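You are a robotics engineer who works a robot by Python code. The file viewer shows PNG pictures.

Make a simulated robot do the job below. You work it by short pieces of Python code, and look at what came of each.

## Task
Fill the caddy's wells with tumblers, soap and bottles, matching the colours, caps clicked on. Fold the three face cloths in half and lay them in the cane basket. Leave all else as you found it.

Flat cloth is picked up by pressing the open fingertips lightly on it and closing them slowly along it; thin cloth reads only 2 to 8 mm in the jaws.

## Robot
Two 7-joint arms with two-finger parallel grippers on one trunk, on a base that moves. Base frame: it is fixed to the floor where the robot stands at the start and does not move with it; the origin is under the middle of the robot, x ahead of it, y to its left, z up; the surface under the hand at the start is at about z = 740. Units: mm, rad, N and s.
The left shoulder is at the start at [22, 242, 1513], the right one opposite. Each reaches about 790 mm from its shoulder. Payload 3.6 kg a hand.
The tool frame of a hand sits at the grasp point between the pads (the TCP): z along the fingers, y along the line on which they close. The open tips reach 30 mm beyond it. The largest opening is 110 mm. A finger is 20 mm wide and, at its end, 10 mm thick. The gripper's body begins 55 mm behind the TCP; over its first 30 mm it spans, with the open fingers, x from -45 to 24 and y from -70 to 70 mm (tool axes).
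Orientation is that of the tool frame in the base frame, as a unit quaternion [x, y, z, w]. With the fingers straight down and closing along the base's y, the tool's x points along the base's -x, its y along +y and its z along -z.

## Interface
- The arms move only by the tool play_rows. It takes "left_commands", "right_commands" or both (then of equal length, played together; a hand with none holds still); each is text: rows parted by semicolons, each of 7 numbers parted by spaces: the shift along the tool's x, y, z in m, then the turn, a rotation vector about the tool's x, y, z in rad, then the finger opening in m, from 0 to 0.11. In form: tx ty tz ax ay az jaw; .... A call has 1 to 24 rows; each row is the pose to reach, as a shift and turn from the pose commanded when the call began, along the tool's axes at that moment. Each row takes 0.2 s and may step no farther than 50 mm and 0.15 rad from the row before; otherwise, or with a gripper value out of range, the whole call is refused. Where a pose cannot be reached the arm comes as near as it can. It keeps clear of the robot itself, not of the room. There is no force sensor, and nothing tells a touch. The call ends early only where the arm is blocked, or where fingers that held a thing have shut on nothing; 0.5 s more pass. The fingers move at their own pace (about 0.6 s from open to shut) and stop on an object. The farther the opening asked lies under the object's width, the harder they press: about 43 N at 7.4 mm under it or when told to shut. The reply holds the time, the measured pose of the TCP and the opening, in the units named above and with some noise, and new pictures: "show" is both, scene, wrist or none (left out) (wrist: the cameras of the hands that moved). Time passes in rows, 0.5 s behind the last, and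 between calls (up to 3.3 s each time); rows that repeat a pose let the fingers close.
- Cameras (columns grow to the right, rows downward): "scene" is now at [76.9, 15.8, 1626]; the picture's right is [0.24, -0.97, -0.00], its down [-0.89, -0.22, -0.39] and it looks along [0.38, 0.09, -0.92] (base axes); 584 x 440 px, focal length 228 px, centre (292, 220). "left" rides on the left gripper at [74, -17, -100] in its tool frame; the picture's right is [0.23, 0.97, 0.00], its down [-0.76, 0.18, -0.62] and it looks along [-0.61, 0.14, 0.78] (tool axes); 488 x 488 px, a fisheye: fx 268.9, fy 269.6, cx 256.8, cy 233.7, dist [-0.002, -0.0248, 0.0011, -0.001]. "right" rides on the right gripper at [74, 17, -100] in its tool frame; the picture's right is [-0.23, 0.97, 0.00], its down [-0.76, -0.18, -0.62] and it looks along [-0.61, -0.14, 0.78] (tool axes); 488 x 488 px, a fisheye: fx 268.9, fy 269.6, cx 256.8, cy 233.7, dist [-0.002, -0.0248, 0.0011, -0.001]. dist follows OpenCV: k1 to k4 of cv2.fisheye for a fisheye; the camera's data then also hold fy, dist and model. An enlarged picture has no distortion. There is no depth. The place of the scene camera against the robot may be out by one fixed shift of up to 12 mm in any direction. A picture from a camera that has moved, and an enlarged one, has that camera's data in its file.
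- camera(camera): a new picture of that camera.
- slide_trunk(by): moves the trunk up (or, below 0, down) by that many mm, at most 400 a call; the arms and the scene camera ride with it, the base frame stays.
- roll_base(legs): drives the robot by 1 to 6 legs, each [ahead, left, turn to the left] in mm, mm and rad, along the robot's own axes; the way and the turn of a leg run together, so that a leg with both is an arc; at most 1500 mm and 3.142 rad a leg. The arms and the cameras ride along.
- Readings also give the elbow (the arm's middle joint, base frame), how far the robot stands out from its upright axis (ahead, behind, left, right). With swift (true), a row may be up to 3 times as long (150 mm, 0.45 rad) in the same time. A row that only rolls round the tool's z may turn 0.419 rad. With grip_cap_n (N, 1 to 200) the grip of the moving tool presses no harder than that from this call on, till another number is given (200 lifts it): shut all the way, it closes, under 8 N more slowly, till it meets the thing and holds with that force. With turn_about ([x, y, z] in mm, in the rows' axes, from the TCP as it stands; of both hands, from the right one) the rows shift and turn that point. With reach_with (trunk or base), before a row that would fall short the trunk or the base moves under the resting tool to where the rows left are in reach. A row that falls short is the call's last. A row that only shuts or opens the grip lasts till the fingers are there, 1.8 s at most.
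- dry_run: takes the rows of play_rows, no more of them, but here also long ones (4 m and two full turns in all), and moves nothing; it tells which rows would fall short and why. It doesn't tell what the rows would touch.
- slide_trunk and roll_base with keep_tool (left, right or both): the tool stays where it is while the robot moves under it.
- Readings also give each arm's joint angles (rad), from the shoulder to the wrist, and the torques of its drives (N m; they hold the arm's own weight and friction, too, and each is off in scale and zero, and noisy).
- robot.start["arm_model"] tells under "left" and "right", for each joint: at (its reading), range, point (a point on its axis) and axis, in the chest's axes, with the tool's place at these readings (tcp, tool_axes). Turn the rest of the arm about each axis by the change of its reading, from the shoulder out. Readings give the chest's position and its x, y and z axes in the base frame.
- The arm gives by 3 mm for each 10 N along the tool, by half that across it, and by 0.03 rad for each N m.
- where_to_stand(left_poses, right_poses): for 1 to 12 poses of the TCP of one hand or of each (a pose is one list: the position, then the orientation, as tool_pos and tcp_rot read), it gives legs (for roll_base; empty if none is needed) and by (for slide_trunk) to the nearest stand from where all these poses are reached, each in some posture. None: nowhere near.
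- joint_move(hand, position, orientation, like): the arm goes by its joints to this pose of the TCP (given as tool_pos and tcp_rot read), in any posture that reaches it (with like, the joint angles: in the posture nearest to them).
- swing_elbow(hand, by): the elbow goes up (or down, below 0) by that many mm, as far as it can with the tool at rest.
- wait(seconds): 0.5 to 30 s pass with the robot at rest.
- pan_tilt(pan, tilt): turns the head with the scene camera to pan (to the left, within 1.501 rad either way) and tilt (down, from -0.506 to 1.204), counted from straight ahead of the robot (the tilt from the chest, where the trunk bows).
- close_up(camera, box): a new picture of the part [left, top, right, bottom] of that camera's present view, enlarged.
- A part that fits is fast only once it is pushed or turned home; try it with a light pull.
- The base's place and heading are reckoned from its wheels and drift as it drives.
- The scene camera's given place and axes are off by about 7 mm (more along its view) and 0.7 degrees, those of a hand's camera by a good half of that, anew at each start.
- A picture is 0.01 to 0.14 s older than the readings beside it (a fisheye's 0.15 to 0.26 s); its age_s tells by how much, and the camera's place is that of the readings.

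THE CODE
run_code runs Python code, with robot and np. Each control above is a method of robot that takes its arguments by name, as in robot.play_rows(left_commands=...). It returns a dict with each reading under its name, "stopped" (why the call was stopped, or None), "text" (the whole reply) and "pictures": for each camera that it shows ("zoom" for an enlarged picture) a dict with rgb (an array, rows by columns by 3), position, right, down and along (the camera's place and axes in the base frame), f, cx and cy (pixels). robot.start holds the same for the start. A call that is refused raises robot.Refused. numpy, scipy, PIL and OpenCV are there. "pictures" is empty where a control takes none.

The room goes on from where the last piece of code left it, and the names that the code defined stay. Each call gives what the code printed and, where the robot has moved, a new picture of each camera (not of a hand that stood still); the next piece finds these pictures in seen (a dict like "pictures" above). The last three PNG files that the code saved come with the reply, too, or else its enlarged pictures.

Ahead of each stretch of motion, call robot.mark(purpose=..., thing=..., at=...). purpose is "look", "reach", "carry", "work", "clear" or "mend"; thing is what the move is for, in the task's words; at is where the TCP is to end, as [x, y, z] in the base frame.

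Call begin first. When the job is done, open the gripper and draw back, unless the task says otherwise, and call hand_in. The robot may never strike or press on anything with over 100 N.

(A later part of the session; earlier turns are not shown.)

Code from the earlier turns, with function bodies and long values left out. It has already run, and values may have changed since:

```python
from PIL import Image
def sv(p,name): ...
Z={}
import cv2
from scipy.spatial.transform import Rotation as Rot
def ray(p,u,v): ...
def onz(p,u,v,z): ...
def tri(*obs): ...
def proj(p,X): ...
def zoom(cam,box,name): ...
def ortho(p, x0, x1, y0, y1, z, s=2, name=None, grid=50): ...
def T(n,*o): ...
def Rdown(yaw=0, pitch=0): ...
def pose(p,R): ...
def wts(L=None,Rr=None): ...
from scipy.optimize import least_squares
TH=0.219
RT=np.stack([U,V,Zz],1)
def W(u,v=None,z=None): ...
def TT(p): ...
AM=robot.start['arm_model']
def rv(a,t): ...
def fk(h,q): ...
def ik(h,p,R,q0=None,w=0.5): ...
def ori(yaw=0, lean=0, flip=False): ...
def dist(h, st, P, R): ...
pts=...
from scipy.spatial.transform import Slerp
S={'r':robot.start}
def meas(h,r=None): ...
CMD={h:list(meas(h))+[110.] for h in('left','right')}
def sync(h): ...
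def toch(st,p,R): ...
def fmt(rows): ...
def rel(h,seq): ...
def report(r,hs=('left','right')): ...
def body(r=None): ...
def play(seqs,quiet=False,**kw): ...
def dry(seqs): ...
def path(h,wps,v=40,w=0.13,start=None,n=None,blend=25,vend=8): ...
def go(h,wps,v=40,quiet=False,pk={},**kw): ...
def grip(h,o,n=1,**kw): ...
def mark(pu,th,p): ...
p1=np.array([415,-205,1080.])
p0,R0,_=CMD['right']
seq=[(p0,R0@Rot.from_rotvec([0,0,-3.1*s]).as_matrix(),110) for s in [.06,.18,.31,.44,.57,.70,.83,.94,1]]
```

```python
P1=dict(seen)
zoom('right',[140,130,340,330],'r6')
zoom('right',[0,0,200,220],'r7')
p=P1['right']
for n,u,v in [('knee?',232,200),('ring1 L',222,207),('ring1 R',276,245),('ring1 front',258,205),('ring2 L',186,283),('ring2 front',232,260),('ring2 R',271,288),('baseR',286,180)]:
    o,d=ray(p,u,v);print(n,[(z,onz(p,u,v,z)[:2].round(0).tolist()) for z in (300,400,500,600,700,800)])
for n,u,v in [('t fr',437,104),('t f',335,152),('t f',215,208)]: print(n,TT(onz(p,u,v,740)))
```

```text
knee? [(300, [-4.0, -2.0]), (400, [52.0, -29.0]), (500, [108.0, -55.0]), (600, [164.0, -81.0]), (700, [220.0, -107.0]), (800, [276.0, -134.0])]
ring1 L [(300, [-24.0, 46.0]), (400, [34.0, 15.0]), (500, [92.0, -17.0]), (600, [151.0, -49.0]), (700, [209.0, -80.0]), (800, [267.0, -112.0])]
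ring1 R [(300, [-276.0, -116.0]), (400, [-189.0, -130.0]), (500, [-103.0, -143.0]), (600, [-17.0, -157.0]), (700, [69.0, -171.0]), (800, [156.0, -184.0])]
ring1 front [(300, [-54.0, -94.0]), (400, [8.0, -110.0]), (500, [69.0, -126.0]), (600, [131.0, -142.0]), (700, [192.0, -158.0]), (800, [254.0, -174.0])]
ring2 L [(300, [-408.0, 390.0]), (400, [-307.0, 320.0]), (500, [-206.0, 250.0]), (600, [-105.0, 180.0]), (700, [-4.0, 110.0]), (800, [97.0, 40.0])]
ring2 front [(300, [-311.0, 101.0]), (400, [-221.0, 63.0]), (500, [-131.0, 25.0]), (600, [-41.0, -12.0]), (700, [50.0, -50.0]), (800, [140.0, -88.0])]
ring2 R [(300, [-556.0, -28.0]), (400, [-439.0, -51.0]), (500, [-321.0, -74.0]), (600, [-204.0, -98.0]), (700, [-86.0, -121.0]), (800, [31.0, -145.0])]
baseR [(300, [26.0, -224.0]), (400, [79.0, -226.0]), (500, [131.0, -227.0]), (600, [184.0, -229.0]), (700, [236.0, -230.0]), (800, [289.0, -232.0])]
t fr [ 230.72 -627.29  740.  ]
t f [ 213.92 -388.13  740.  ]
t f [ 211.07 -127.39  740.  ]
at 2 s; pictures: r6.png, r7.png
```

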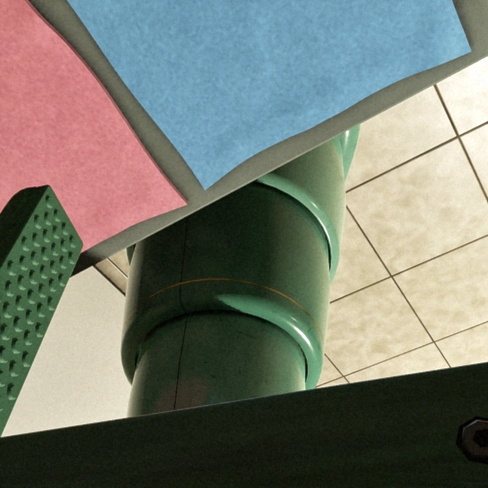

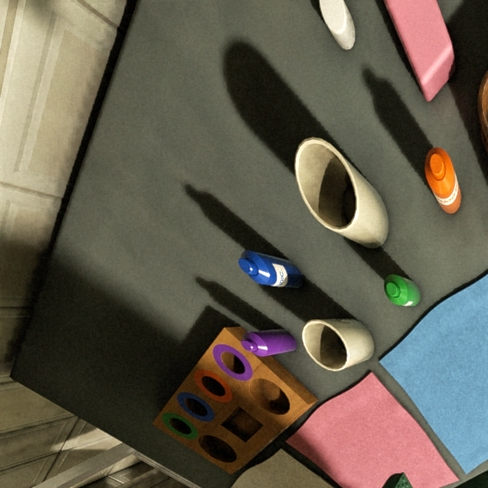

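```python
pts.update({'ws':(525,135,800),'wo':(583,100,835),'wb':(583,167,835)})
def best(h,st,P,lean,yaws=None,flip=True):
    s=TT(W(st[0],st[1],st[3])+Rot.from_euler('z',TH+st[2]).as_matrix()@np.array([22,242 if h=='left' else -242,0]))
    y0=np.arctan2(P[1]-s[1],P[0]-s[0]);out=[]
    for yaw in (yaws or [y0]):
        q=np.array(AM[h]['at']);q[6]-=np.pi*flip
        p,R=toch(st,W(P),ori(yaw,lean,flip));qq,e=ik(h,p,R,q,w=.1);out.append((round(e),round(float(qq[3]),1)))
    return min(out)
for st in [(50,-130,0.5,1100),(50,-90,0.5,1100),(50,-130,0.7,1100),(50,-180,0.7,1100),(50,-130,0.9,1100),(50,-200,0.9,1100)]:
    print(st)
    for lean in (.3,.55):
        print('  R',lean,{k:best('right',st,pts[k],lean) for k in['t1','t2','soap','pur','blue','B','C','D','wR','wL','wp','wg']})
        print('  L',lean,{k:best('left',st,pts[k],lean) for k in['t1','pur','blue','wL','wp','wg']})
```

```text
(50, -130, 0.5, 1100)
  R 0.3 {'t1': (0, 2.1), 't2': (0, 2.0), 'soap': (0, 1.7), 'pur': (0, 1.7), 'blue': (0, 1.7), 'B': (0, 1.2), 'C': (0, 1.5), 'D': (0, 0.8), 'wR': (0, 1.6), 'wL': (6, 0.3), 'wp': (0, 1.4), 'wg': (30, 0.2)}
  L 0.3 {'t1': (9, 1.0), 'pur': (3, 0.7), 'blue': (71, 0.8), 'wL': (0, 1.1), 'wp': (0, 0.7), 'wg': (0, 0.5)}
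  R 0.55 {'t1': (0, 2.3), 't2': (0, 2.1), 'soap': (0, 1.9), 'pur': (0, 1.9), 'blue': (0, 1.8), 'B': (0, 1.4), 'C': (0, 1.7), 'D': (0, 1.1), 'wR': (0, 1.8), 'wL': (0, 0.9), 'wp': (0, 1.6), 'wg': (0, 0.3)}
  L 0.55 {'t1': (0, 1.2), 'pur': (0, 1.0), 'blue': (43, 0.8), 'wL': (0, 1.3), 'wp': (0, 1.1), 'wg': (0, 1.0)}
(50, -90, 0.5, 1100)
  R 0.3 {'t1': (0, 2.2), 't2': (0, 2.0), 'soap': (0, 1.7), 'pur': (0, 1.8), 'blue': (0, 1.7), 'B': (0, 1.2), 'C': (0, 1.4), 'D': (0, 0.5), 'wR': (0, 1.7), 'wL': (0, 0.8), 'wp': (0, 1.6), 'wg': (6, 0.2)}
  L 0.3 {'t1': (31, 1.1), 'pur': (17, 0.8), 'blue': (88, 0.9), 'wL': (0, 1.1), 'wp': (0, 0.6), 'wg': (0, 0.6)}
  R 0.55 {'t1': (0, 2.3), 't2': (0, 2.1), 'soap': (0, 1.8), 'pur': (0, 2.0), 'blue': (0, 1.9), 'B': (0, 1.4), 'C': (0, 1.6), 'D': (0, 1.0), 'wR': (0, 1.9), 'wL': (0, 1.1), 'wp': (0, 1.7), 'wg': (0, 0.9)}
  L 0.55 {'t1': (3, 1.2), 'pur': (0, 1.0), 'blue': (61, 0.9), 'wL': (0, 1.4), 'wp': (0, 1.0), 'wg': (0, 1.0)}
(50, -130, 0.7, 1100)
  R 0.3 {'t1': (0, 2.3), 't2': (0, 2.1), 'soap': (0, 1.9), 'pur': (0, 1.9), 'blue': (0, 1.9), 'B': (0, 1.4), 'C': (0, 1.6), 'D': (0, 1.0), 'wR': (0, 1.8), 'wL': (0, 0.9), 'wp': (0, 1.7), 'wg': (0, 0.5)}
  L 0.3 {'t1': (56, 1.2), 'pur': (50, 0.9), 'blue': (120, 1.0), 'wL': (0, 0.6), 'wp': (36, 0.8), 'wg': (31, 0.2)}
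  R 0.55 {'t1': (0, 2.4), 't2': (0, 2.3), 'soap': (0, 2.0), 'pur': (0, 2.1), 'blue': (0, 2.0), 'B': (0, 1.6), 'C': (0, 1.7), 'D': (0, 1.2), 'wR': (0, 2.0), 'wL': (0, 1.2), 'wp': (0, 1.8), 'wg': (0, 1.0)}
  L 0.55 {'t1': (29, 1.2), 'pur': (22, 1.0), 'blue': (95, 1.0), 'wL': (0, 1.0), 'wp': (7, 0.8), 'wg': (1, 0.2)}
(50, -180, 0.7, 1100)
  R 0.3 {'t1': (0, 2.2), 't2': (0, 2.1), 'soap': (0, 1.9), 'pur': (0, 1.8), 'blue': (0, 1.8), 'B': (0, 1.5), 'C': (0, 1.7), 'D': (0, 1.1), 'wR': (0, 1.6), 'wL': (4, 0.2), 'wp': (0, 1.5), 'wg': (27, 0.2)}
  L 0.3 {'t1': (32, 1.1), 'pur': (35, 0.8), 'blue': (101, 0.9), 'wL': (1, 0.2), 'wp': (27, 0.6), 'wg': (41, 0.2)}
  R 0.55 {'t1': (0, 2.3), 't2': (0, 2.2), 'soap': (0, 2.0), 'pur': (0, 1.9), 'blue': (0, 1.9), 'B': (0, 1.6), 'C': (0, 1.8), 'D': (0, 1.4), 'wR': (0, 1.8), 'wL': (0, 0.9), 'wp': (0, 1.7), 'wg': (0, 0.4)}
  L 0.55 {'t1': (4, 1.2), 'pur': (6, 0.8), 'blue': (74, 0.9), 'wL': (0, 0.9), 'wp': (0, 0.7), 'wg': (12, 0.2)}
(50, -130, 0.9, 1100)
  R 0.3 {'t1': (0, 2.5), 't2': (0, 2.3), 'soap': (0, 1.9), 'pur': (0, 2.1), 'blue': (0, 2.0), 'B': (0, 1.6), 'C': (0, 1.6), 'D': (0, 1.0), 'wR': (0, 2.0), 'wL': (0, 1.3), 'wp': (0, 1.9), 'wg': (0, 1.1)}
  L 0.3 {'t1': (101, 1.3), 'pur': (98, 1.1), 'blue': (169, 1.2), 'wL': (29, 0.5), 'wp': (85, 1.0), 'wg': (72, 0.5)}
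  R 0.55 {'t1': (25, 2.5), 't2': (0, 2.4), 'soap': (0, 2.1), 'pur': (0, 2.2), 'blue': (0, 2.2), 'B': (0, 1.8), 'C': (0, 1.8), 'D': (0, 1.3), 'wR': (0, 2.2), 'wL': (0, 1.5), 'wp': (0, 2.0), 'wg': (0, 1.3)}
  L 0.55 {'t1': (74, 1.4), 'pur': (72, 1.1), 'blue': (145, 1.2), 'wL': (0, 0.5), 'wp': (58, 1.0), 'wg': (43, 0.5)}
(50, -200, 0.9, 1100)
  R 0.3 {'t1': (0, 2.3), 't2': (0, 2.2), 'soap': (0, 2.0), 'pur': (0, 1.9), 'blue': (0, 1.9), 'B': (0, 1.6), 'C': (0, 1.8), 'D': (0, 1.3), 'wR': (0, 1.8), 'wL': (0, 0.8), 'wp': (0, 1.7), 'wg': (3, 0.2)}
  L 0.3 {'t1': (70, 1.2), 'pur': (78, 1.0), 'blue': (143, 1.1), 'wL': (42, 0.3), 'wp': (72, 0.8), 'wg': (84, 0.3)}
  R 0.55 {'t1': (0, 2.4), 't2': (0, 2.4), 'soap': (0, 2.1), 'pur': (0, 2.1), 'blue': (0, 2.1), 'B': (0, 1.8), 'C': (0, 1.9), 'D': (0, 1.5), 'wR': (0, 2.0), 'wL': (0, 1.1), 'wp': (0, 1.8), 'wg': (0, 0.9)}
  L 0.55 {'t1': (43, 1.3), 'pur': (51, 1.0), 'blue': (119, 1.1), 'wL': (12, 0.3), 'wp': (45, 0.8), 'wg': (56, 0.4)}
at 2 s; pictures: none, as the robot has not moved
```

```python
def line2(p,u,v):
    o,d=ray(p,u,v);o=TT(o);d=TT(d);return o,d
def cross2(a,b):
    (o1,d1),(o2,d2)=a,b;s=np.linalg.solve(np.array([d1[:2],-d2[:2]]).T,(o2-o1)[:2]);return o1+s[0]*d1,o2+s[1]*d2
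print('post',cross2(line2(Z['s5'],440,265),line2(Z['r5'],130,215)))
print('post',cross2(line2(Z['s5'],380,292),line2(Z['r5'],30,320)))
for n,p,u,v in [('post',Z['s5'],440,265),('post',Z['r5'],130,215),('post P1',P1['right'],450,18),('ladder step',Z['s6'],315,238),('ladder step',Z['s6'],130,372),('ladder low step',Z['s6'],390,283),('bins bottom',Z['s5'],200,121),('bins bottom R',Z['s5'],366,121)]:
    print(n,[(z,TT(onz(p,u,v,z))[:2].round(0).tolist()) for z in (400,600,800,900,1000,1100)])
zoom('right',[330,0,488,160],'r8')
zoom('right',[0,100,130,420],'r9');
```

```text
post (array([ 374.79, -651.35,  944.78]), array([ 374.79, -651.35, 1094.93]))
post (array([ 382.74, -664.53,  751.47]), array([ 382.74, -664.53, 1187.21]))
post [(400, [612.0, -1171.0]), (600, [525.0, -980.0]), (800, [438.0, -790.0]), (900, [394.0, -694.0]), (1000, [351.0, -599.0]), (1100, [307.0, -503.0])]
post [(400, [898.0, -3239.0]), (600, [748.0, -2495.0]), (800, [597.0, -1750.0]), (900, [522.0, -1377.0]), (1000, [446.0, -1005.0]), (1100, [371.0, -632.0])]
post P1 [(400, [374.0, -1030.0]), (600, [389.0, -857.0]), (800, [404.0, -684.0]), (900, [411.0, -597.0]), (1000, [419.0, -511.0]), (1100, [427.0, -424.0])]
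ladder step [(400, [941.0, 982.0]), (600, [800.0, 821.0]), (800, [659.0, 661.0]), (900, [589.0, 581.0]), (1000, [519.0, 501.0]), (1100, [448.0, 420.0])]
ladder step [(400, [511.0, 1347.0]), (600, [441.0, 1127.0]), (800, [370.0, 907.0]), (900, [335.0, 797.0]), (1000, [299.0, 687.0]), (1100, [264.0, 577.0])]
ladder low step [(400, [794.0, 728.0]), (600, [677.0, 609.0]), (800, [561.0, 490.0]), (900, [502.0, 430.0]), (1000, [444.0, 371.0]), (1100, [386.0, 311.0])]
bins bottom [(400, [1256.0, -365.0]), (600, [1064.0, -305.0]), (800, [872.0, -246.0]), (900, [776.0, -216.0]), (1000, [680.0, -187.0]), (1100, [584.0, -157.0])]
bins bottom R [(400, [1273.0, -1072.0]), (600, [1078.0, -897.0]), (800, [883.0, -722.0]), (900, [786.0, -635.0]), (1000, [689.0, -548.0]), (1100, [591.0, -461.0])]
at 2 s; pictures: r8.png, r9.png
```

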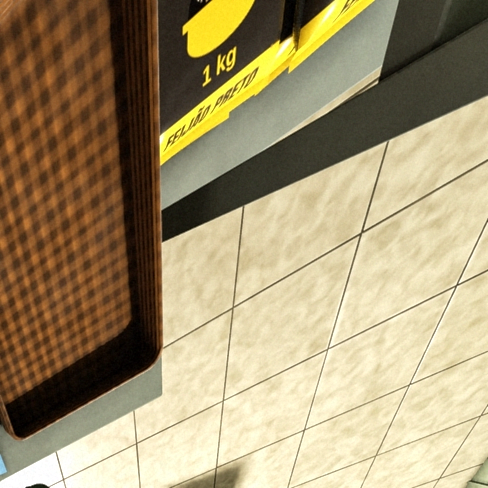

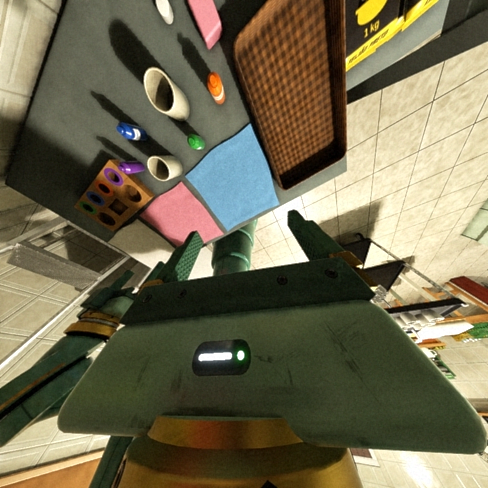

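```python
zoom('scene',[190,80,310,160],'b0');zoom('scene',[380,80,500,160],'b1')
mark('reach','tumbler',meas('right')[0]+[0,0,-120])
S['r']=r=robot.slide_trunk(by=-120);sync('left');sync('right');report(r);body()
zoom('scene',[190,70,310,150],'b2');zoom('scene',[380,70,500,150],'b3')
Image.fromarray(np.vstack([np.hstack([Z['b0']['rgb'],Z['b1']['rgb']]),np.hstack([Z['b2']['rgb'],Z['b3']['rgb']])])).save('bins.png')
```

```text
left uvz [348.1  42.1 879.3] err [0. 0. 0.] rot [0.0, 0.0, 0.0] open 109.9 q [0.024, -0.054, -0.34, 1.613, 0.602, -1.984, 0.995] elb [ 102.  197. 1081.]
right uvz [ 366.9 -305.4  977.2] err [0. 0. 0.] rot [0.0, 0.0, 0.0] open 109.9 q [0.911, 0.707, -1.33, 1.627, 1.541, -1.655, -1.7] elb [ 134. -463. 1236.]
t 4.2 stopped None
base uv [0.36 2.07] hd -0.219 chest [   9.12   -1.83 1392.6 ] axes [[0.9997, 0.0, -0.0259], [0.0, 1.0, 0.0], [0.0259, 0.0, 0.9997]] out [520.0, 280.0, 300.0, 500.0] trunk [-506.0, 257.0] head [0.243, 1.168]
at 4 s; pictures: scene, right, left, b2.png, b3.png, bins.png
```

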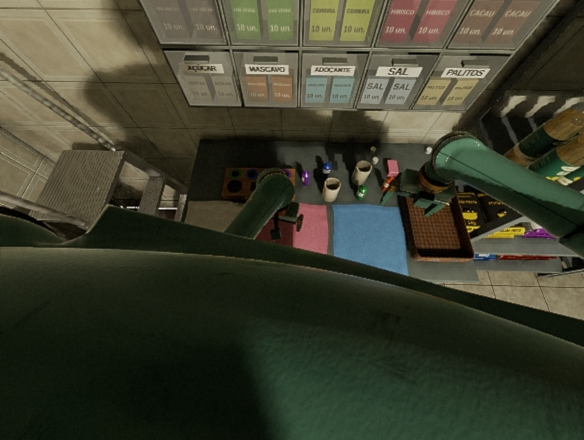

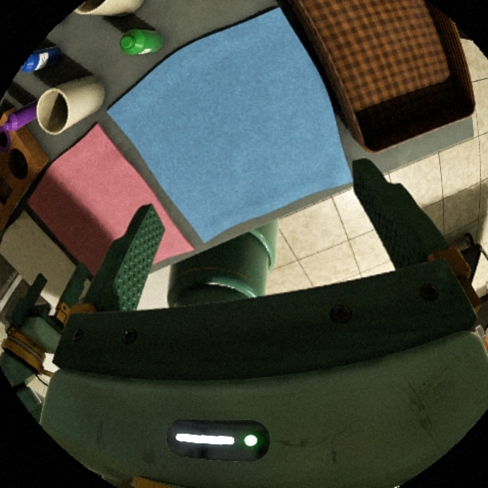

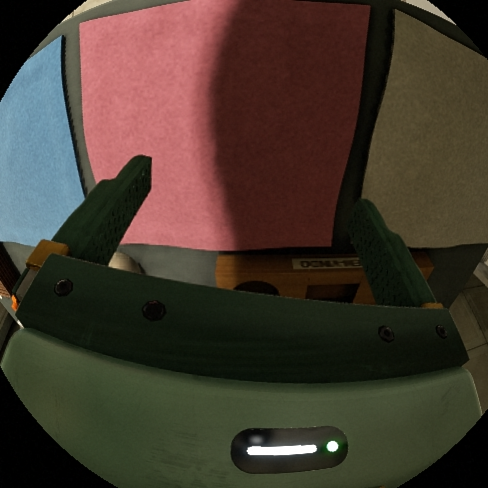

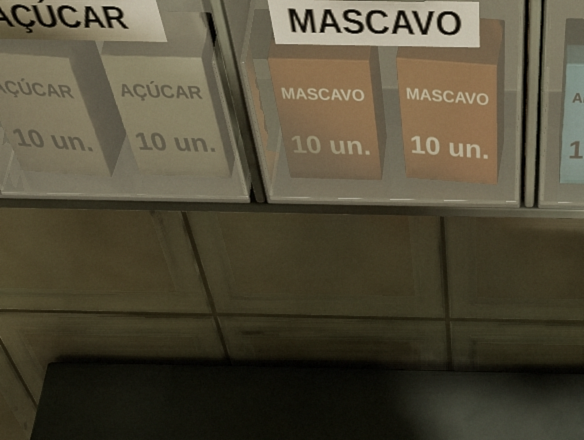

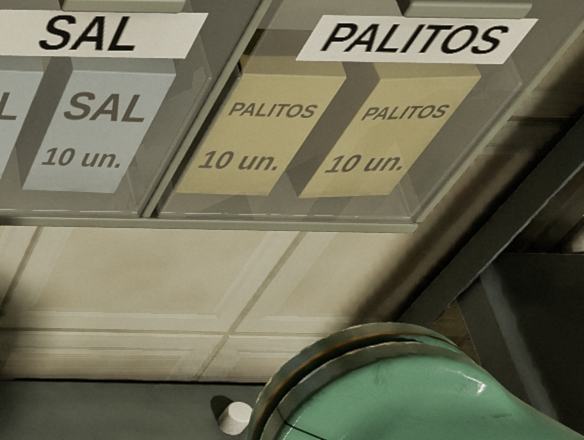

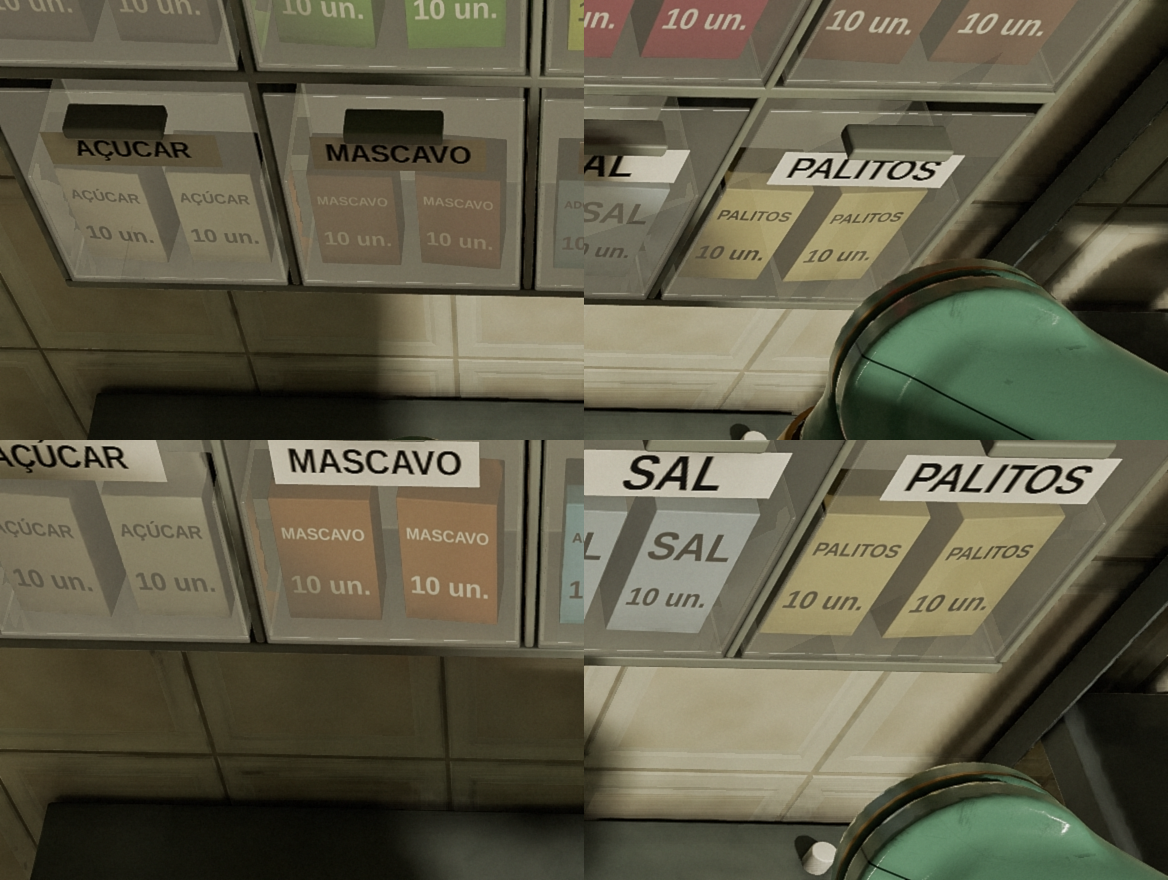

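```python
P2=dict(seen)
def T(n,*o):
    X,e=tri(*o);print(n,TT(X).round(1),e);return TT(X)
T('bin edge',(Z['b0'],296,285),(Z['b2'],260,202))
T('bin edge',(Z['b0'],528,289),(Z['b2'],529,206))
T('bin edge R',(Z['b1'],70,297),(Z['b3'],147,216))
T('wall',(Z['b0'],246,353),(Z['b2'],216,316))
T('wall',(Z['b1'],160,371),(Z['b3'],231,332))
T('table corner',(Z['b0'],97,393),(Z['b2'],49,363));
```

```text
bin edge [ 671.5  158.2 1004.6] [0.2, 0.2]
bin edge [ 669.4   -9.6 1006.9] [0.2, 0.2]
bin edge R [ 677.4 -348.7  999.5] [0.5, 0.5]
wall [819.1 261.7 758.5] [0.9, 0.9]
wall [ 783.  -531.8  797.4] [0.3, 0.3]
table corner [794.2 416.6 724.2] [0.1, 0.1]
at 4 s; pictures: none, as the robot has not moved
```

```python
def drive(u,v,hd,turn_first=True,**kw):
    x,y,h0=S['r']['robot x, y, heading'];tgt=W(u,v,0)[:2]-[x,y];h1=TH+hd
    def loc(h): return [float(np.cos(h)*tgt[0]+np.sin(h)*tgt[1]),float(-np.sin(h)*tgt[0]+np.cos(h)*tgt[1])]
    if abs(h1-h0)<0.01: legs=[loc(h0)+[0.]]
    elif turn_first: legs=[[0,0,float(h1-h0)],loc(h1)+[0.]]
    else: legs=[loc(h0)+[0.],[0,0,float(h1-h0)]]
    print(legs);S['r']=r=robot.roll_base(legs=legs,**kw);sync('left');sync('right');report(r);body();return r
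mark('reach','tumbler',W(510,-27,977))
r=drive(42,-110,0.65)
```

```text
[[0, 0, 0.869], [-34.6741618662251, -114.41915541678836, 0.0]]
left uvz [233.7 180.4 878.7] err [0. 0. 0.] rot [0.0, 0.0, 0.0] open 109.9 q [0.054, 0.016, -0.421, 1.611, 0.681, -1.984, 1.077] elb [ -49.  115. 1081.]
right uvz [509.2 -30.7 976.4] err [0. 0. 0.] rot [0.0, 0.0, 0.0] open 109.9 q [0.908, 0.705, -1.33, 1.625, 1.539, -1.655, -1.7] elb [ 478. -311. 1235.]
t 8.7 stopped None
base uv [  41.17 -109.15] hd 0.645 chest [  46.46 -104.7  1392.9 ] axes [[0.6501, 0.7594, -0.0263], [-0.7597, 0.6503, -0.0013], [0.0161, 0.0208, 0.9997]] out [520.0, 290.0, 300.0, 490.0] trunk [-506.0, 257.0] head [0.243, 1.168]
at 9 s; pictures: scene, right, left
```

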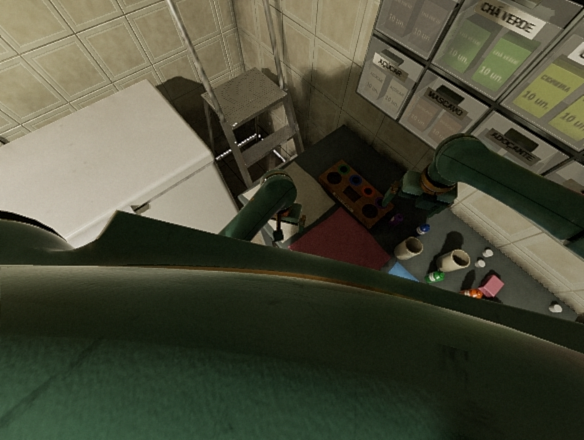

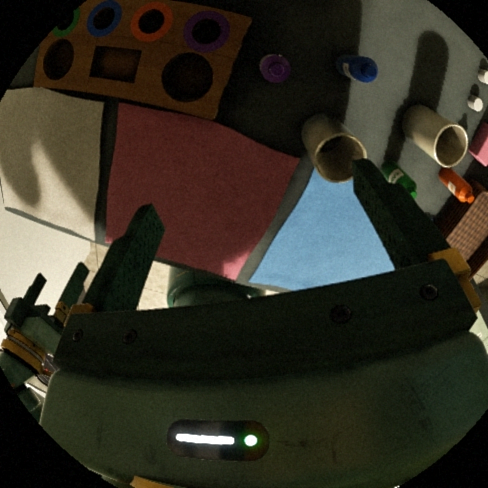

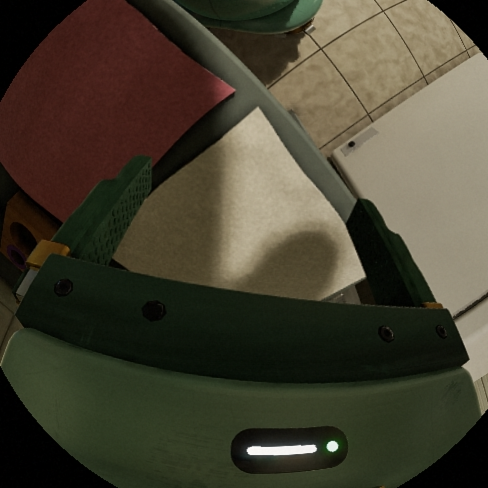

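```python
P3=dict(seen)
for n,p,u,v in [('frz top corner',P3['scene'],213,158),('frz bottom',P3['scene'],240,212),('frz corner',P3['left'],332,153),('frz lid line',P3['left'],470,305)]:
    print(n,[(z,TT(onz(p,u,v,z))[:2].round(0).tolist()) for z in (50,400,600,800,900)])
def bright(name,g=0.6):
    a=Z[name]['rgb'].astype(float)/255;a=a/np.percentile(a,99.5);Image.fromarray((np.clip(a,0,1)**g*255).astype(np.uint8)).save(name+'.png')
zoom('right',[30,0,260,125],'c1');bright('c1')
zoom('scene',[310,150,400,235],'c2');bright('c2')
zoom('scene',[380,200,520,310],'c3');
```

```text
frz top corner [(50, [344.0, 1232.0]), (400, [285.0, 925.0]), (600, [251.0, 750.0]), (800, [218.0, 574.0]), (900, [201.0, 486.0])]
frz bottom [(50, [246.0, 711.0]), (400, [210.0, 529.0]), (600, [190.0, 425.0]), (800, [170.0, 321.0]), (900, [160.0, 269.0])]
frz corner [(50, [204.0, 576.0]), (400, [197.0, 405.0]), (600, [192.0, 308.0]), (800, [188.0, 210.0]), (900, [186.0, 161.0])]
frz lid line [(50, [-213.0, 2417.0]), (400, [-63.0, 1552.0]), (600, [23.0, 1058.0]), (800, [108.0, 563.0]), (900, [151.0, 316.0])]
at 9 s; pictures: c1.png, c2.png, c3.png
```

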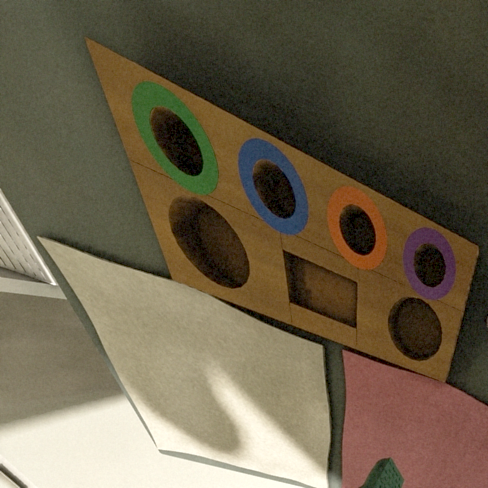

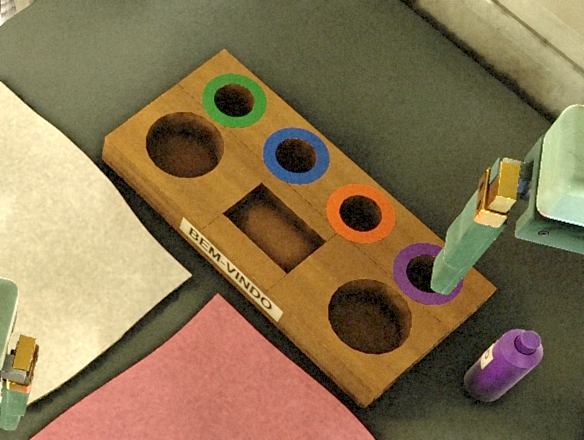

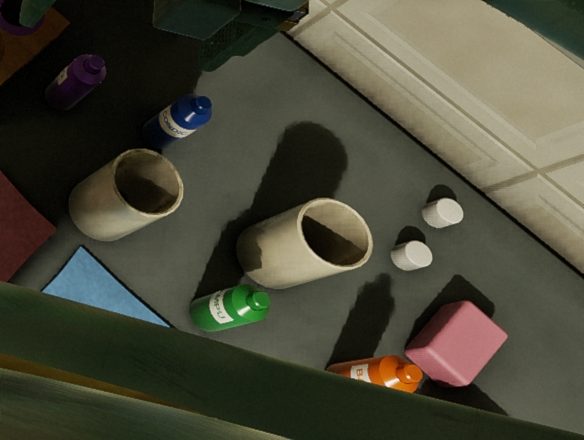

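```python
mark('reach','tumbler',meas('right')[0])
S['r']=r=robot.slide_trunk(by=-260,keep_tool='both');report(r);body();sync('left');sync('right')
mark('look','caddy, tumblers, soap, bottles and caps',meas('right')[0])
S['r']=r=robot.pan_tilt(pan=-0.65,tilt=0.65);body()
```

```text
left uvz [234.2 179.6 879.6] err [ 0.5 -0.8  0.9] rot [0.002, 0.0, -0.002] open 109.9 q [0.033, -0.037, -0.367, 1.751, 0.73, -2.18, 1.127] elb [ -44.  100. 1044.]
right uvz [509.9 -31.6 976.6] err [ 0.7 -1.   0.2] rot [0.002, 0.0, 0.0] open 109.9 q [0.979, 0.75, -1.326, 1.728, 1.627, -1.742, -1.616] elb [ 490. -316. 1216.]
t 10.0 stopped None
base uv [  41.25 -109.27] hd 0.645 chest [  51.1  -103.68 1356.4 ] axes [[0.6499, 0.759, -0.0386], [-0.7596, 0.6504, 0.0], [0.0251, 0.0293, 0.9993]] out [520.0, 290.0, 300.0, 500.0] trunk [-468.0, 295.0] head [0.243, 1.168]
base uv [  41.25 -109.27] hd 0.645 chest [  51.29 -103.72 1356.3 ] axes [[0.6499, 0.759, -0.0388], [-0.7596, 0.6504, 0.0001], [0.0253, 0.0294, 0.9992]] out [520.0, 290.0, 300.0, 500.0] trunk [-468.0, 295.0] head [-0.649, 0.649]
at 12 s; pictures: scene
```

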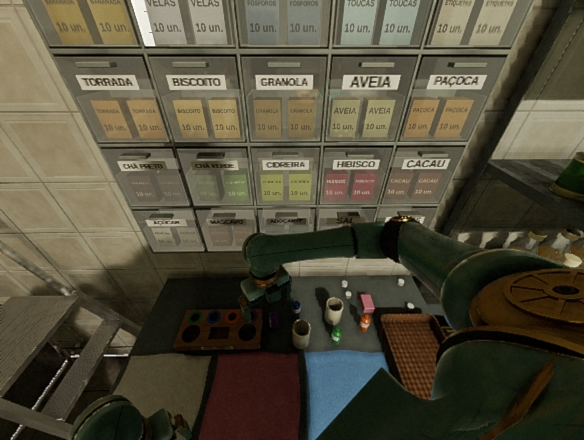

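```python
for h in('left','right'):
    p,R,o=CMD[h]
    print(h);dry({h:[(p+[0,0,d],R,110) for d in range(20,261,20)]})
```

```text
left
every row is in reach
right
every row is in reach
at 12 s; pictures: scene
```

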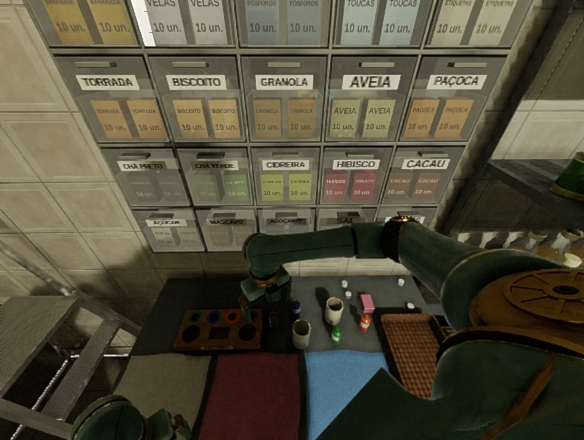

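```python
zoom('right',[130,200,330,340],'t1');bright('t1')
zoom('left',[130,0,380,130],'t2');bright('t2')
print(S['r']['text'])
```

```text
t: 11.6
left_tool_pos: [189.7, 226.3, 879.3]
left_tcp_rot: [-0.419, 0.908, 0.0, 0.004]
left_opening: 109.9
left_joint angles: [0.035, -0.035, -0.367, 1.751, 0.73, -2.18, 1.127]
left_joint torques: [7.48, -2.77, -0.49, 5.91, 0.04, -0.22, -0.01]
left_elbow: [-64.9, 88.2, 1043.9]
right_tool_pos: [504.5, 79.9, 976.1]
right_tcp_rot: [0.916, 0.401, 0.001, 0.002]
right_opening: 109.9
right_joint angles: [0.979, 0.749, -1.326, 1.728, 1.627, -1.742, -1.616]
right_joint torques: [14.1, 1.8, 7.31, 2.73, 0.26, -0.02, 0.1]
right_elbow: [547.0, -202.0, 1216.1]
trunk travel left (down, up): [-468.0, 295.0]
robot x, y, heading: [64.0, -97.7, 0.864]
stands out: [520.0, 290.0, 300.0, 500.0]
chest position: [72.6, -90.1, 1356.3]
chest axes: [[0.6499, 0.759, -0.0388], [-0.7596, 0.6504, 0.0001], [0.0253, 0.0294, 0.9992]]
head pan, tilt: [-0.649, 0.649]
at 12 s; pictures: t1.png, t2.png
```

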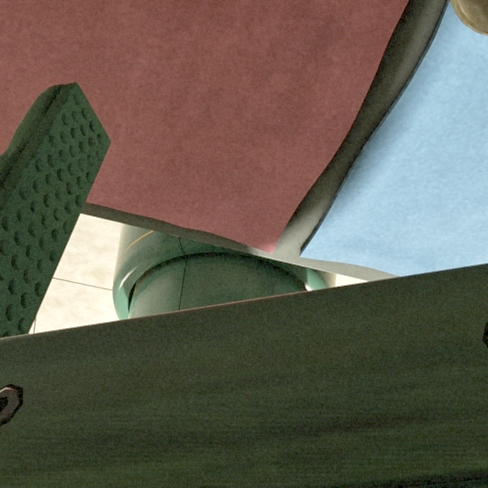

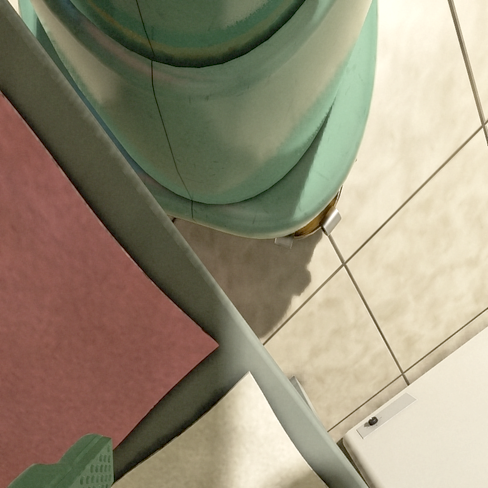

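```python
mark('reach','tumbler',meas('right')[0])
S['r']=r=robot.slide_trunk(by=-220,keep_tool='both');print(r['text']);sync('left');sync('right')
```

```text
t: 12.4
left_tool_pos: [189.7, 226.3, 879.6]
left_tcp_rot: [-0.419, 0.908, 0.0, 0.004]
left_opening: 109.9
left_joint angles: [0.03, -0.056, -0.351, 1.785, 0.742, -2.232, 1.138]
left_joint torques: [7.97, -2.37, -0.96, 5.72, -0.06, -0.18, -0.07]
left_elbow: [-62.0, 83.0, 1034.9]
left hand out of reach, approached as far as the arm can: row 1
right_tool_pos: [504.7, 79.8, 976.5]
right_tcp_rot: [0.916, 0.401, 0.001, 0.001]
right_opening: 109.9
right_joint angles: [0.997, 0.761, -1.323, 1.754, 1.651, -1.766, -1.593]
right_joint torques: [13.42, 1.28, 7.27, 2.46, 0.2, 0.06, 0.06]
right_elbow: [550.0, -203.2, 1210.1]
trunk travel left (down, up): [-459.0, 304.0]
robot x, y, heading: [64.0, -97.7, 0.864]
stands out: [520.0, 290.0, 300.0, 510.0]
chest position: [73.5, -89.1, 1347.1]
chest axes: [[0.6498, 0.7589, -0.0427], [-0.7596, 0.6504, 0.0001], [0.0279, 0.0323, 0.9991]]
head pan, tilt: [-0.649, 0.649]
at 12 s; pictures: scene
```

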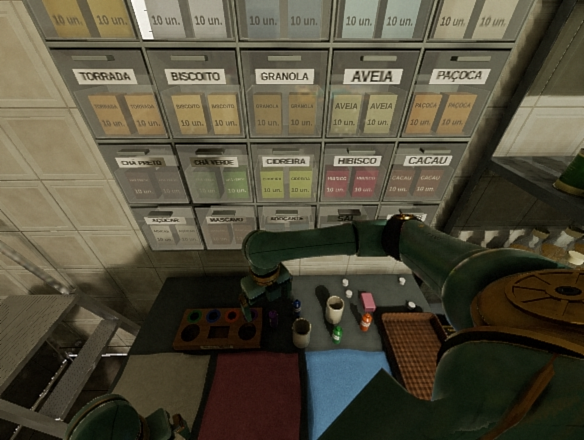

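```python
mark('reach','tumbler',meas('right')[0])
S['r']=r=robot.swing_elbow(hand='left',by=160);report(r,['left'])
S['r']=r=robot.slide_trunk(by=-215,keep_tool='both');print(r['text']);sync('left');sync('right');body()
```

```text
left uvz [234.2 179.1 879.2] err [-0.1 -0.6 -0.4] rot [0.001, 0.004, -0.004] open 109.9 q [1.054, 0.527, -1.817, 1.787, 1.347, -1.428, 1.852] elb [  33.  350. 1188.]
t 14.6 stopped None
t: 18.4
left_tool_pos: [189.6, 226.2, 879.7]
left_tcp_rot: [-0.419, 0.908, 0.001, 0.006]
left_opening: 109.9
left_joint angles: [1.674, 0.637, -1.714, 2.398, 1.92, -1.803, 2.342]
left_joint torques: [11.74, -0.06, 5.24, 0.87, -0.07, -0.15, -0.05]
left_elbow: [-10.9, 434.0, 1097.9]
right_tool_pos: [505.0, 79.0, 976.8]
right_tcp_rot: [0.916, 0.401, 0.001, 0.0]
right_opening: 109.9
right_joint angles: [1.667, 0.93, -1.309, 2.162, 2.381, -2.183, -1.11]
right_joint torques: [12.41, -0.23, 7.36, -0.29, 0.19, 0.01, 0.05]
right_elbow: [619.1, -182.0, 1114.0]
trunk travel left (down, up): [-244.0, 519.0]
robot x, y, heading: [64.0, -97.7, 0.864]
stands out: [520.0, 290.0, 470.0, 540.0]
chest position: [110.6, -45.8, 1132.1]
chest axes: [[0.6371, 0.7441, -0.201], [-0.7596, 0.6504, 0.0001], [0.1308, 0.1527, 0.9796]]
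head pan, tilt: [-0.649, 0.649]
base uv [  41.25 -109.27] hd 0.645 chest [  98.01  -68.73 1132.1 ] axes [[0.6371, 0.7441, -0.201], [-0.7596, 0.6504, 0.0001], [0.1308, 0.1527, 0.9796]] out [520.0, 290.0, 470.0, 540.0] trunk [-244.0, 519.0] head [-0.649, 0.649]
at 18 s; pictures: scene
```

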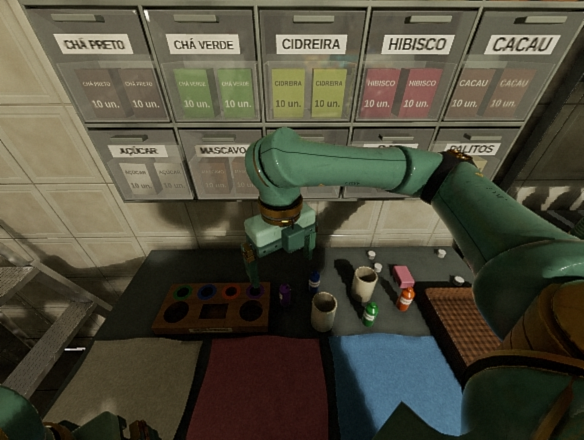

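```python
P4=dict(seen)
def cam(c): return robot.camera(camera=c)['pictures'][c]
def zat(c,P,half,name,full=None):
    """enlarge about table point P, half = half-width in mm"""
    f=full or cam(c);X=W(P);uv=proj(f,X)[0];d=np.linalg.norm(X-f['position'])
    dirs=[W(a) for a in([1,0,0],[-1,0,0],[0,1,0],[0,-1,0],[0,0,1],[0,0,-1])]
    hw=max(np.abs(proj(f,X+half*a)[0]-uv).max() for a in dirs)
    H,Wd=f['rgb'].shape[:2];hx=hw*Wd/H
    b=[max(0,uv[0]-hx),max(0,uv[1]-hw),min(Wd,uv[0]+hx),min(H,uv[1]+hw)]
    return zoom(c,[int(round(x)) for x in b],name)
def enh(a,g=0.7):
    a=a.astype(float);a=a/np.percentile(a,99.7);return (np.clip(a,0,1)**g*255).astype(np.uint8)
def sheet(names,fn,cols=2,g=0.7):
    ims=[enh(Z[n]['rgb'],g) if isinstance(n,str) else n for n in names]
    H=max(i.shape[0] for i in ims);Wd=max(i.shape[1] for i in ims);rows=int(np.ceil(len(ims)/cols))
    o=np.zeros((H*rows,Wd*cols,3),np.uint8)
    for k,i in enumerate(ims): o[k//cols*H:k//cols*H+i.shape[0],k%cols*Wd:k%cols*Wd+i.shape[1]]=i
    Image.fromarray(o).save(fn+'.png')
fs=cam('scene');fr=cam('right');print(TT(fs['position']),TT(fr['position']))
zat('scene',(530,-120,790),80,'d1',fs);zat('right',(520,-135,790),70,'d2',fr)
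zat('scene',(600,-300,790),100,'d3',fs);zat('right',(600,-255,790),70,'d4',fr)
zat('scene',(550,70,775),70,'d5',fs);zat('right',(550,60,775),70,'d6',fr)
zat('scene',(550,200,775),70,'d7',fs);zat('right',(550,190,775),70,'d8',fr)
sheet(['d1','d2','d3','d4'],'sh1');sheet(['d5','d6','d7','d8'],'sh2');sv(fr,'fr.png')
```

```text
[ 225.37  -50.67 1286.3 ] [ 580.16   -5.06 1078.1 ]
at 18 s; pictures: sh1.png, sh2.png, fr.png
```

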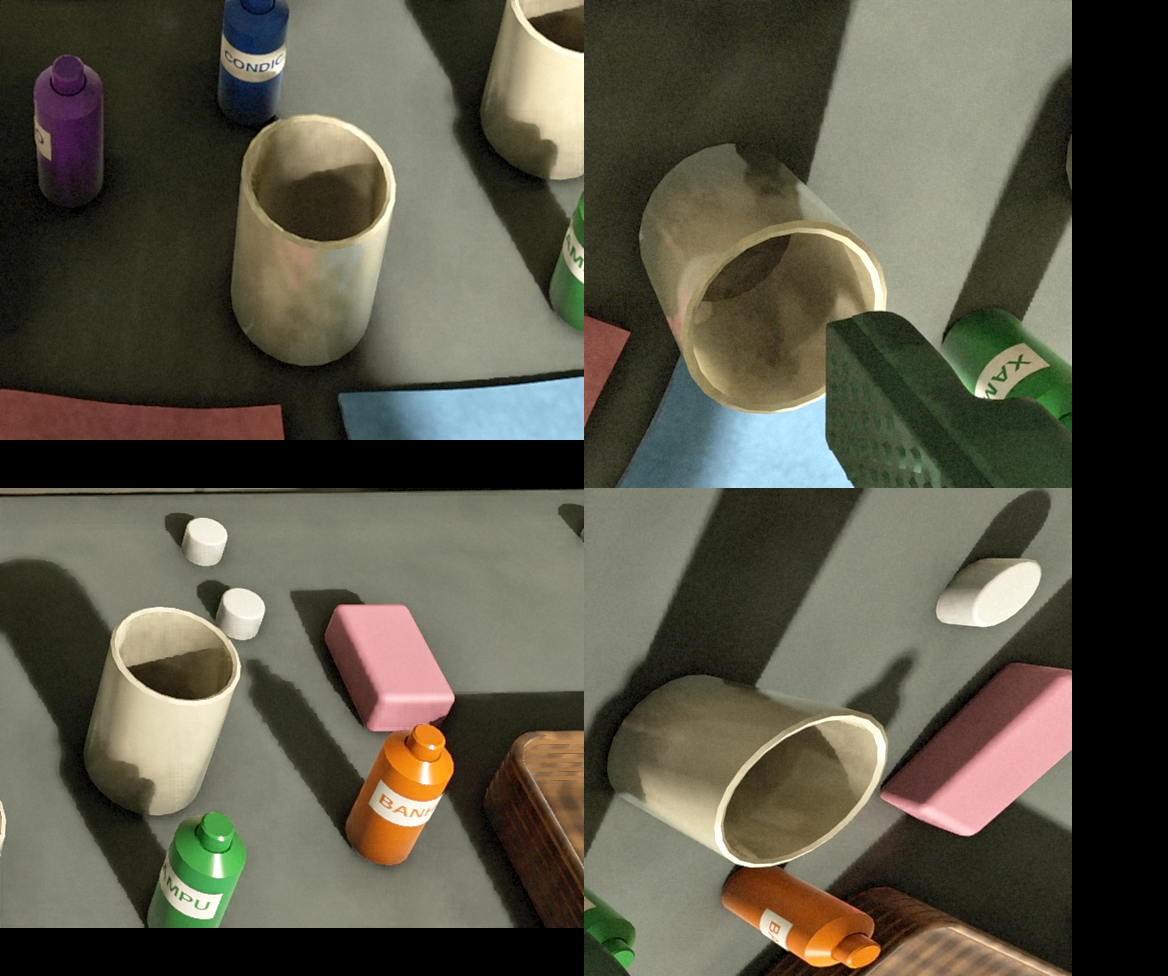

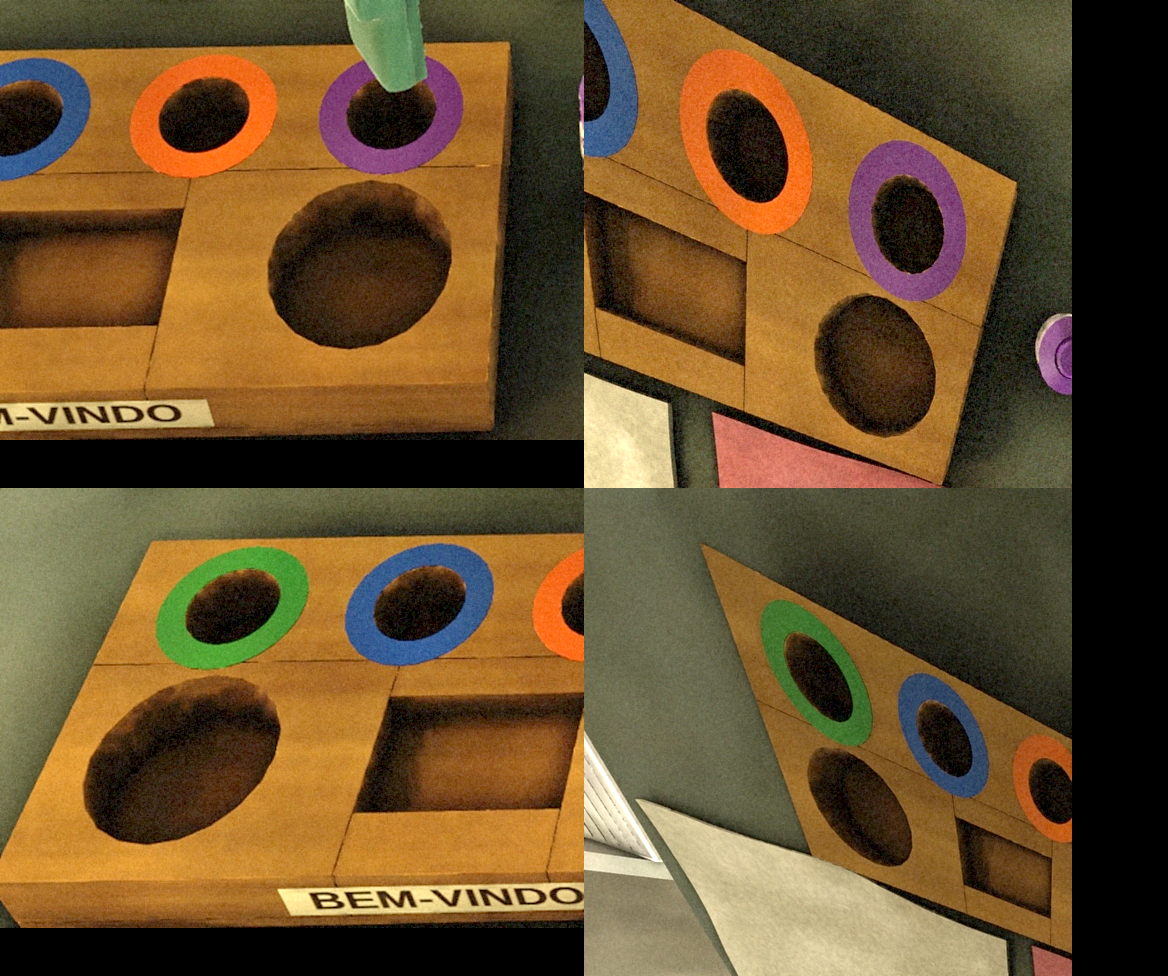

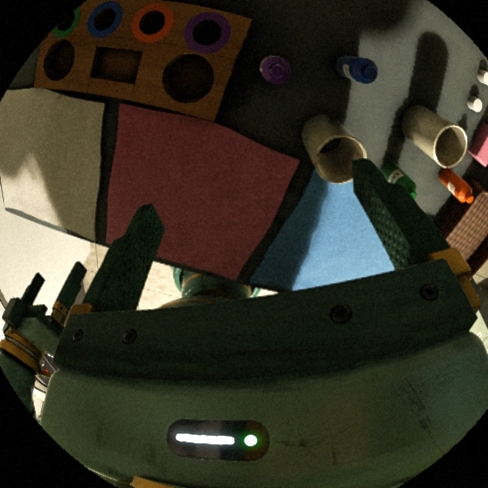

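```python
from scipy.ndimage import map_coordinates,gaussian_filter
def circ3(c,r,a): return (RT@(np.array(c)[:,None]+r*np.stack([np.cos(a),np.sin(a),0*a]))).T
def onzs(p,uv,z): return np.array([TT(onz(p,a,b,z)) for a,b in uv])
def edges(p,c,r,tol,sign=0,ang=None,sig=1.0):
    im=np.stack([gaussian_filter(np.sqrt(p['rgb'][...,k].astype(float)),sig) for k in range(3)],-1)
    a=np.linspace(0,2*np.pi,120,endpoint=False) if ang is None else ang
    ds=np.linspace(-tol,tol,61);uv=np.array([proj(p,circ3(c,r+d,a)) for d in ds])
    val=np.stack([map_coordinates(im[...,k],[uv[...,1]-.5,uv[...,0]-.5],order=1,mode='nearest') for k in range(3)],-1)
    g=np.gradient(val,axis=0);m=np.linalg.norm(g,axis=-1) if sign==0 else sign*g.sum(-1)
    k=m.argmax(0);E=uv[k,np.arange(len(a))];H,Wd=im.shape[:2]
    ok=(k>1)&(k<59)&(E[:,0]>2)&(E[:,0]<Wd-2)&(E[:,1]>2)&(E[:,1]<H-2)
    return E[ok]
def fitc(p,px,z,r,tol=4,sign=0,ang=None,fixr=False):
    """fit a level circle at height z, seeded at pixel px (or table point)"""
    c=TT(onz(p,px[0],px[1],z)) if len(px)==2 else np.array(px,float)
    for t in (tol,tol*.6,max(tol*.3,.6),max(tol*.25,.5)):
        E=edges(p,c,r,t,sign,ang);Q=onzs(p,E,z)[:,:2]
        s=least_squares(lambda x:np.linalg.norm(Q-x[:2],axis=1)-(r if fixr else x[2]),[c[0],c[1],r],loss='cauchy',f_scale=.25)
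        c=np.array([s.x[0],s.x[1],z]);r=r if fixr else s.x[2]
    return dict(p=p,c=c,r=r,E=E[np.abs(s.fun)<.5],rms=float(np.median(np.abs(s.fun))),n=int((np.abs(s.fun)<.5).sum()))
def atr(f,r):
    o=TT(f['p']['position']);return o+(f['c']-o)*r/f['r']
def two(*fs):
    X,e=tri(*[(f['p'],*proj(f['p'],W(f['c']))[0]) for f in fs]);X=TT(X)
    rs=[f['r']*(TT(f['p']['position'])[2]-X[2])/(TT(f['p']['position'])[2]-f['c'][2]) for f in fs]
    return X,np.array(rs),e
def draw(p,circs=(),lines=(),ptsx=(),g=0.7):
    im=np.ascontiguousarray(enh(p['rgb'],g));a=np.linspace(0,2*np.pi,60,endpoint=False)
    for c,r in circs:
        for q in proj(p,circ3(c,r,a)):
            if np.abs(q).max()<5000: cv2.circle(im,(int(q[0]),int(q[1])),1,(0,255,255),-1)
    for A,B in lines:
        for q in proj(p,np.array([W(np.array(A)+(np.array(B)-np.array(A))*s) for s in np.linspace(0,1,25)])):
            if np.abs(q).max()<5000: cv2.circle(im,(int(q[0]),int(q[1])),1,(0,255,255),-1)
    for A in ptsx:
        q=proj(p,W(A))[0];cv2.drawMarker(im,(int(q[0]),int(q[1])),(255,0,255),cv2.MARKER_CROSS,12,1)
    return im
F={}
spec={'t1':[('d1',(318,179),822,32),('d2',(201,316),822,32)],'t2':[('d3',(176,167),822,32),('d4',(217,302),822,32)],
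 'wR':[('d5',(360,264),765,33),('d6',(291,366),765,33)],'wL':[('d7',(182,271),765,33),('d8',(276,318),765,33)],
 'rp':[('d5',(391,114),765,26),('d6',(323,221),765,26)],'ro':[('d5',(204,116),765,26),('d6',(162,142),765,26)],
 'rb':[('d7',(420,116),765,26),('d8',(359,247),765,26)],'rg':[('d7',(232,119),765,26),('d8',(232,185),765,26)],
 'ip':[('d5',(391,114),765,15),('d6',(323,223),765,15)],'io':[('d5',(204,116),765,15),('d6',(162,144),765,15)]}
for k,L in spec.items():
    F[k]=[fitc(Z[n],px,z,r,tol=3.5 if k[0]!='t' else 3) for n,px,z,r in L]
    print(k,[(f['c'],round(f['r'],1),f['n']) for f in F[k]],two(*F[k]))
ims={n:draw(Z[n],[(f['c'],f['r']) for k in F for f in F[k] if f['p'] is Z[n]]) for n in['d1','d2','d3','d4','d5','d6','d7','d8']}
sheet([ims[n] for n in['d1','d2','d3','d4']],'sh1');sheet([ims[n] for n in['d5','d6','d7','d8']],'sh2')
```

```text
t1 [(array([ 522.7 , -126.69,  822.  ]), np.float64(30.0), 69), (array([ 518.82, -123.83,  822.  ]), np.float64(31.8), 77)] (array([ 519.9, -124.5,  824.8]), array([29.82, 31.48]), [1.8, 1.8])
t2 [(array([ 603.53, -242.75,  822.  ]), np.float64(32.6), 56), (array([ 599.46, -245.22,  822.  ]), np.float64(30.1), 61)] (array([ 599.12, -240.49,  827.22]), array([32.27, 29.52]), [0.1, 0.1])
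wR [(array([538.17,  48.66, 765.  ]), np.float64(32.2), 62), (array([528.11,  58.77, 765.  ]), np.float64(30.5), 109)] (array([530.48,  50.95, 778.84]), array([31.35, 29.15]), [4.9, 4.9])
wL [(array([535.44, 233.94, 765.  ]), np.float64(31.9), 63), (array([523.8 , 254.62, 765.  ]), np.float64(30.8), 96)] (array([526.55, 228.96, 786.49]), array([30.62, 28.72]), [6.3, 6.3])
rp [(array([597.99,  45.58, 765.  ]), np.float64(24.7), 108), (array([587.18,  55.74, 765.  ]), np.float64(26.1), 115)] (array([586.72,  47.46, 781.72]), array([23.95, 24.7 ]), [4.9, 4.9])
ro [(array([597.23, 109.79, 765.  ]), np.float64(24.7), 117), (array([585.93, 123.75, 765.  ]), np.float64(26.1), 115)] (array([584.74, 109.21, 785.65]), array([23.72, 24.41]), [5.6, 5.6])
rb [(array([596.04, 173.85, 765.  ]), np.float64(24.7), 120), (array([584.62, 191.89, 765.  ]), np.float64(26.3), 109)] (array([582.8 , 169.97, 788.71]), array([23.56, 24.31]), [6.1, 6.1])
rg [(array([594.93, 237.86, 765.  ]), np.float64(24.7), 118), (array([583.38, 260.64, 765.  ]), np.float64(26.4), 92)] (array([581.06, 230.18, 791.32]), array([23.46, 24.16]), [6.5, 6.5])
ip [(array([598.  ,  45.56, 765.  ]), np.float64(15.1), 104), (array([587.14,  55.74, 765.  ]), np.float64(15.9), 115)] (array([586.68,  47.44, 781.8 ]), array([14.63, 15.03]), [4.9, 4.9])
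io [(array([597.11, 109.72, 765.  ]), np.float64(15.2), 119), (array([585.93, 123.65, 765.  ]), np.float64(16.1), 119)] (array([584.74, 109.19, 785.48]), array([14.6 , 15.07]), [5.6, 5.6])
at 18 s; pictures: sh1.png, sh2.png
```

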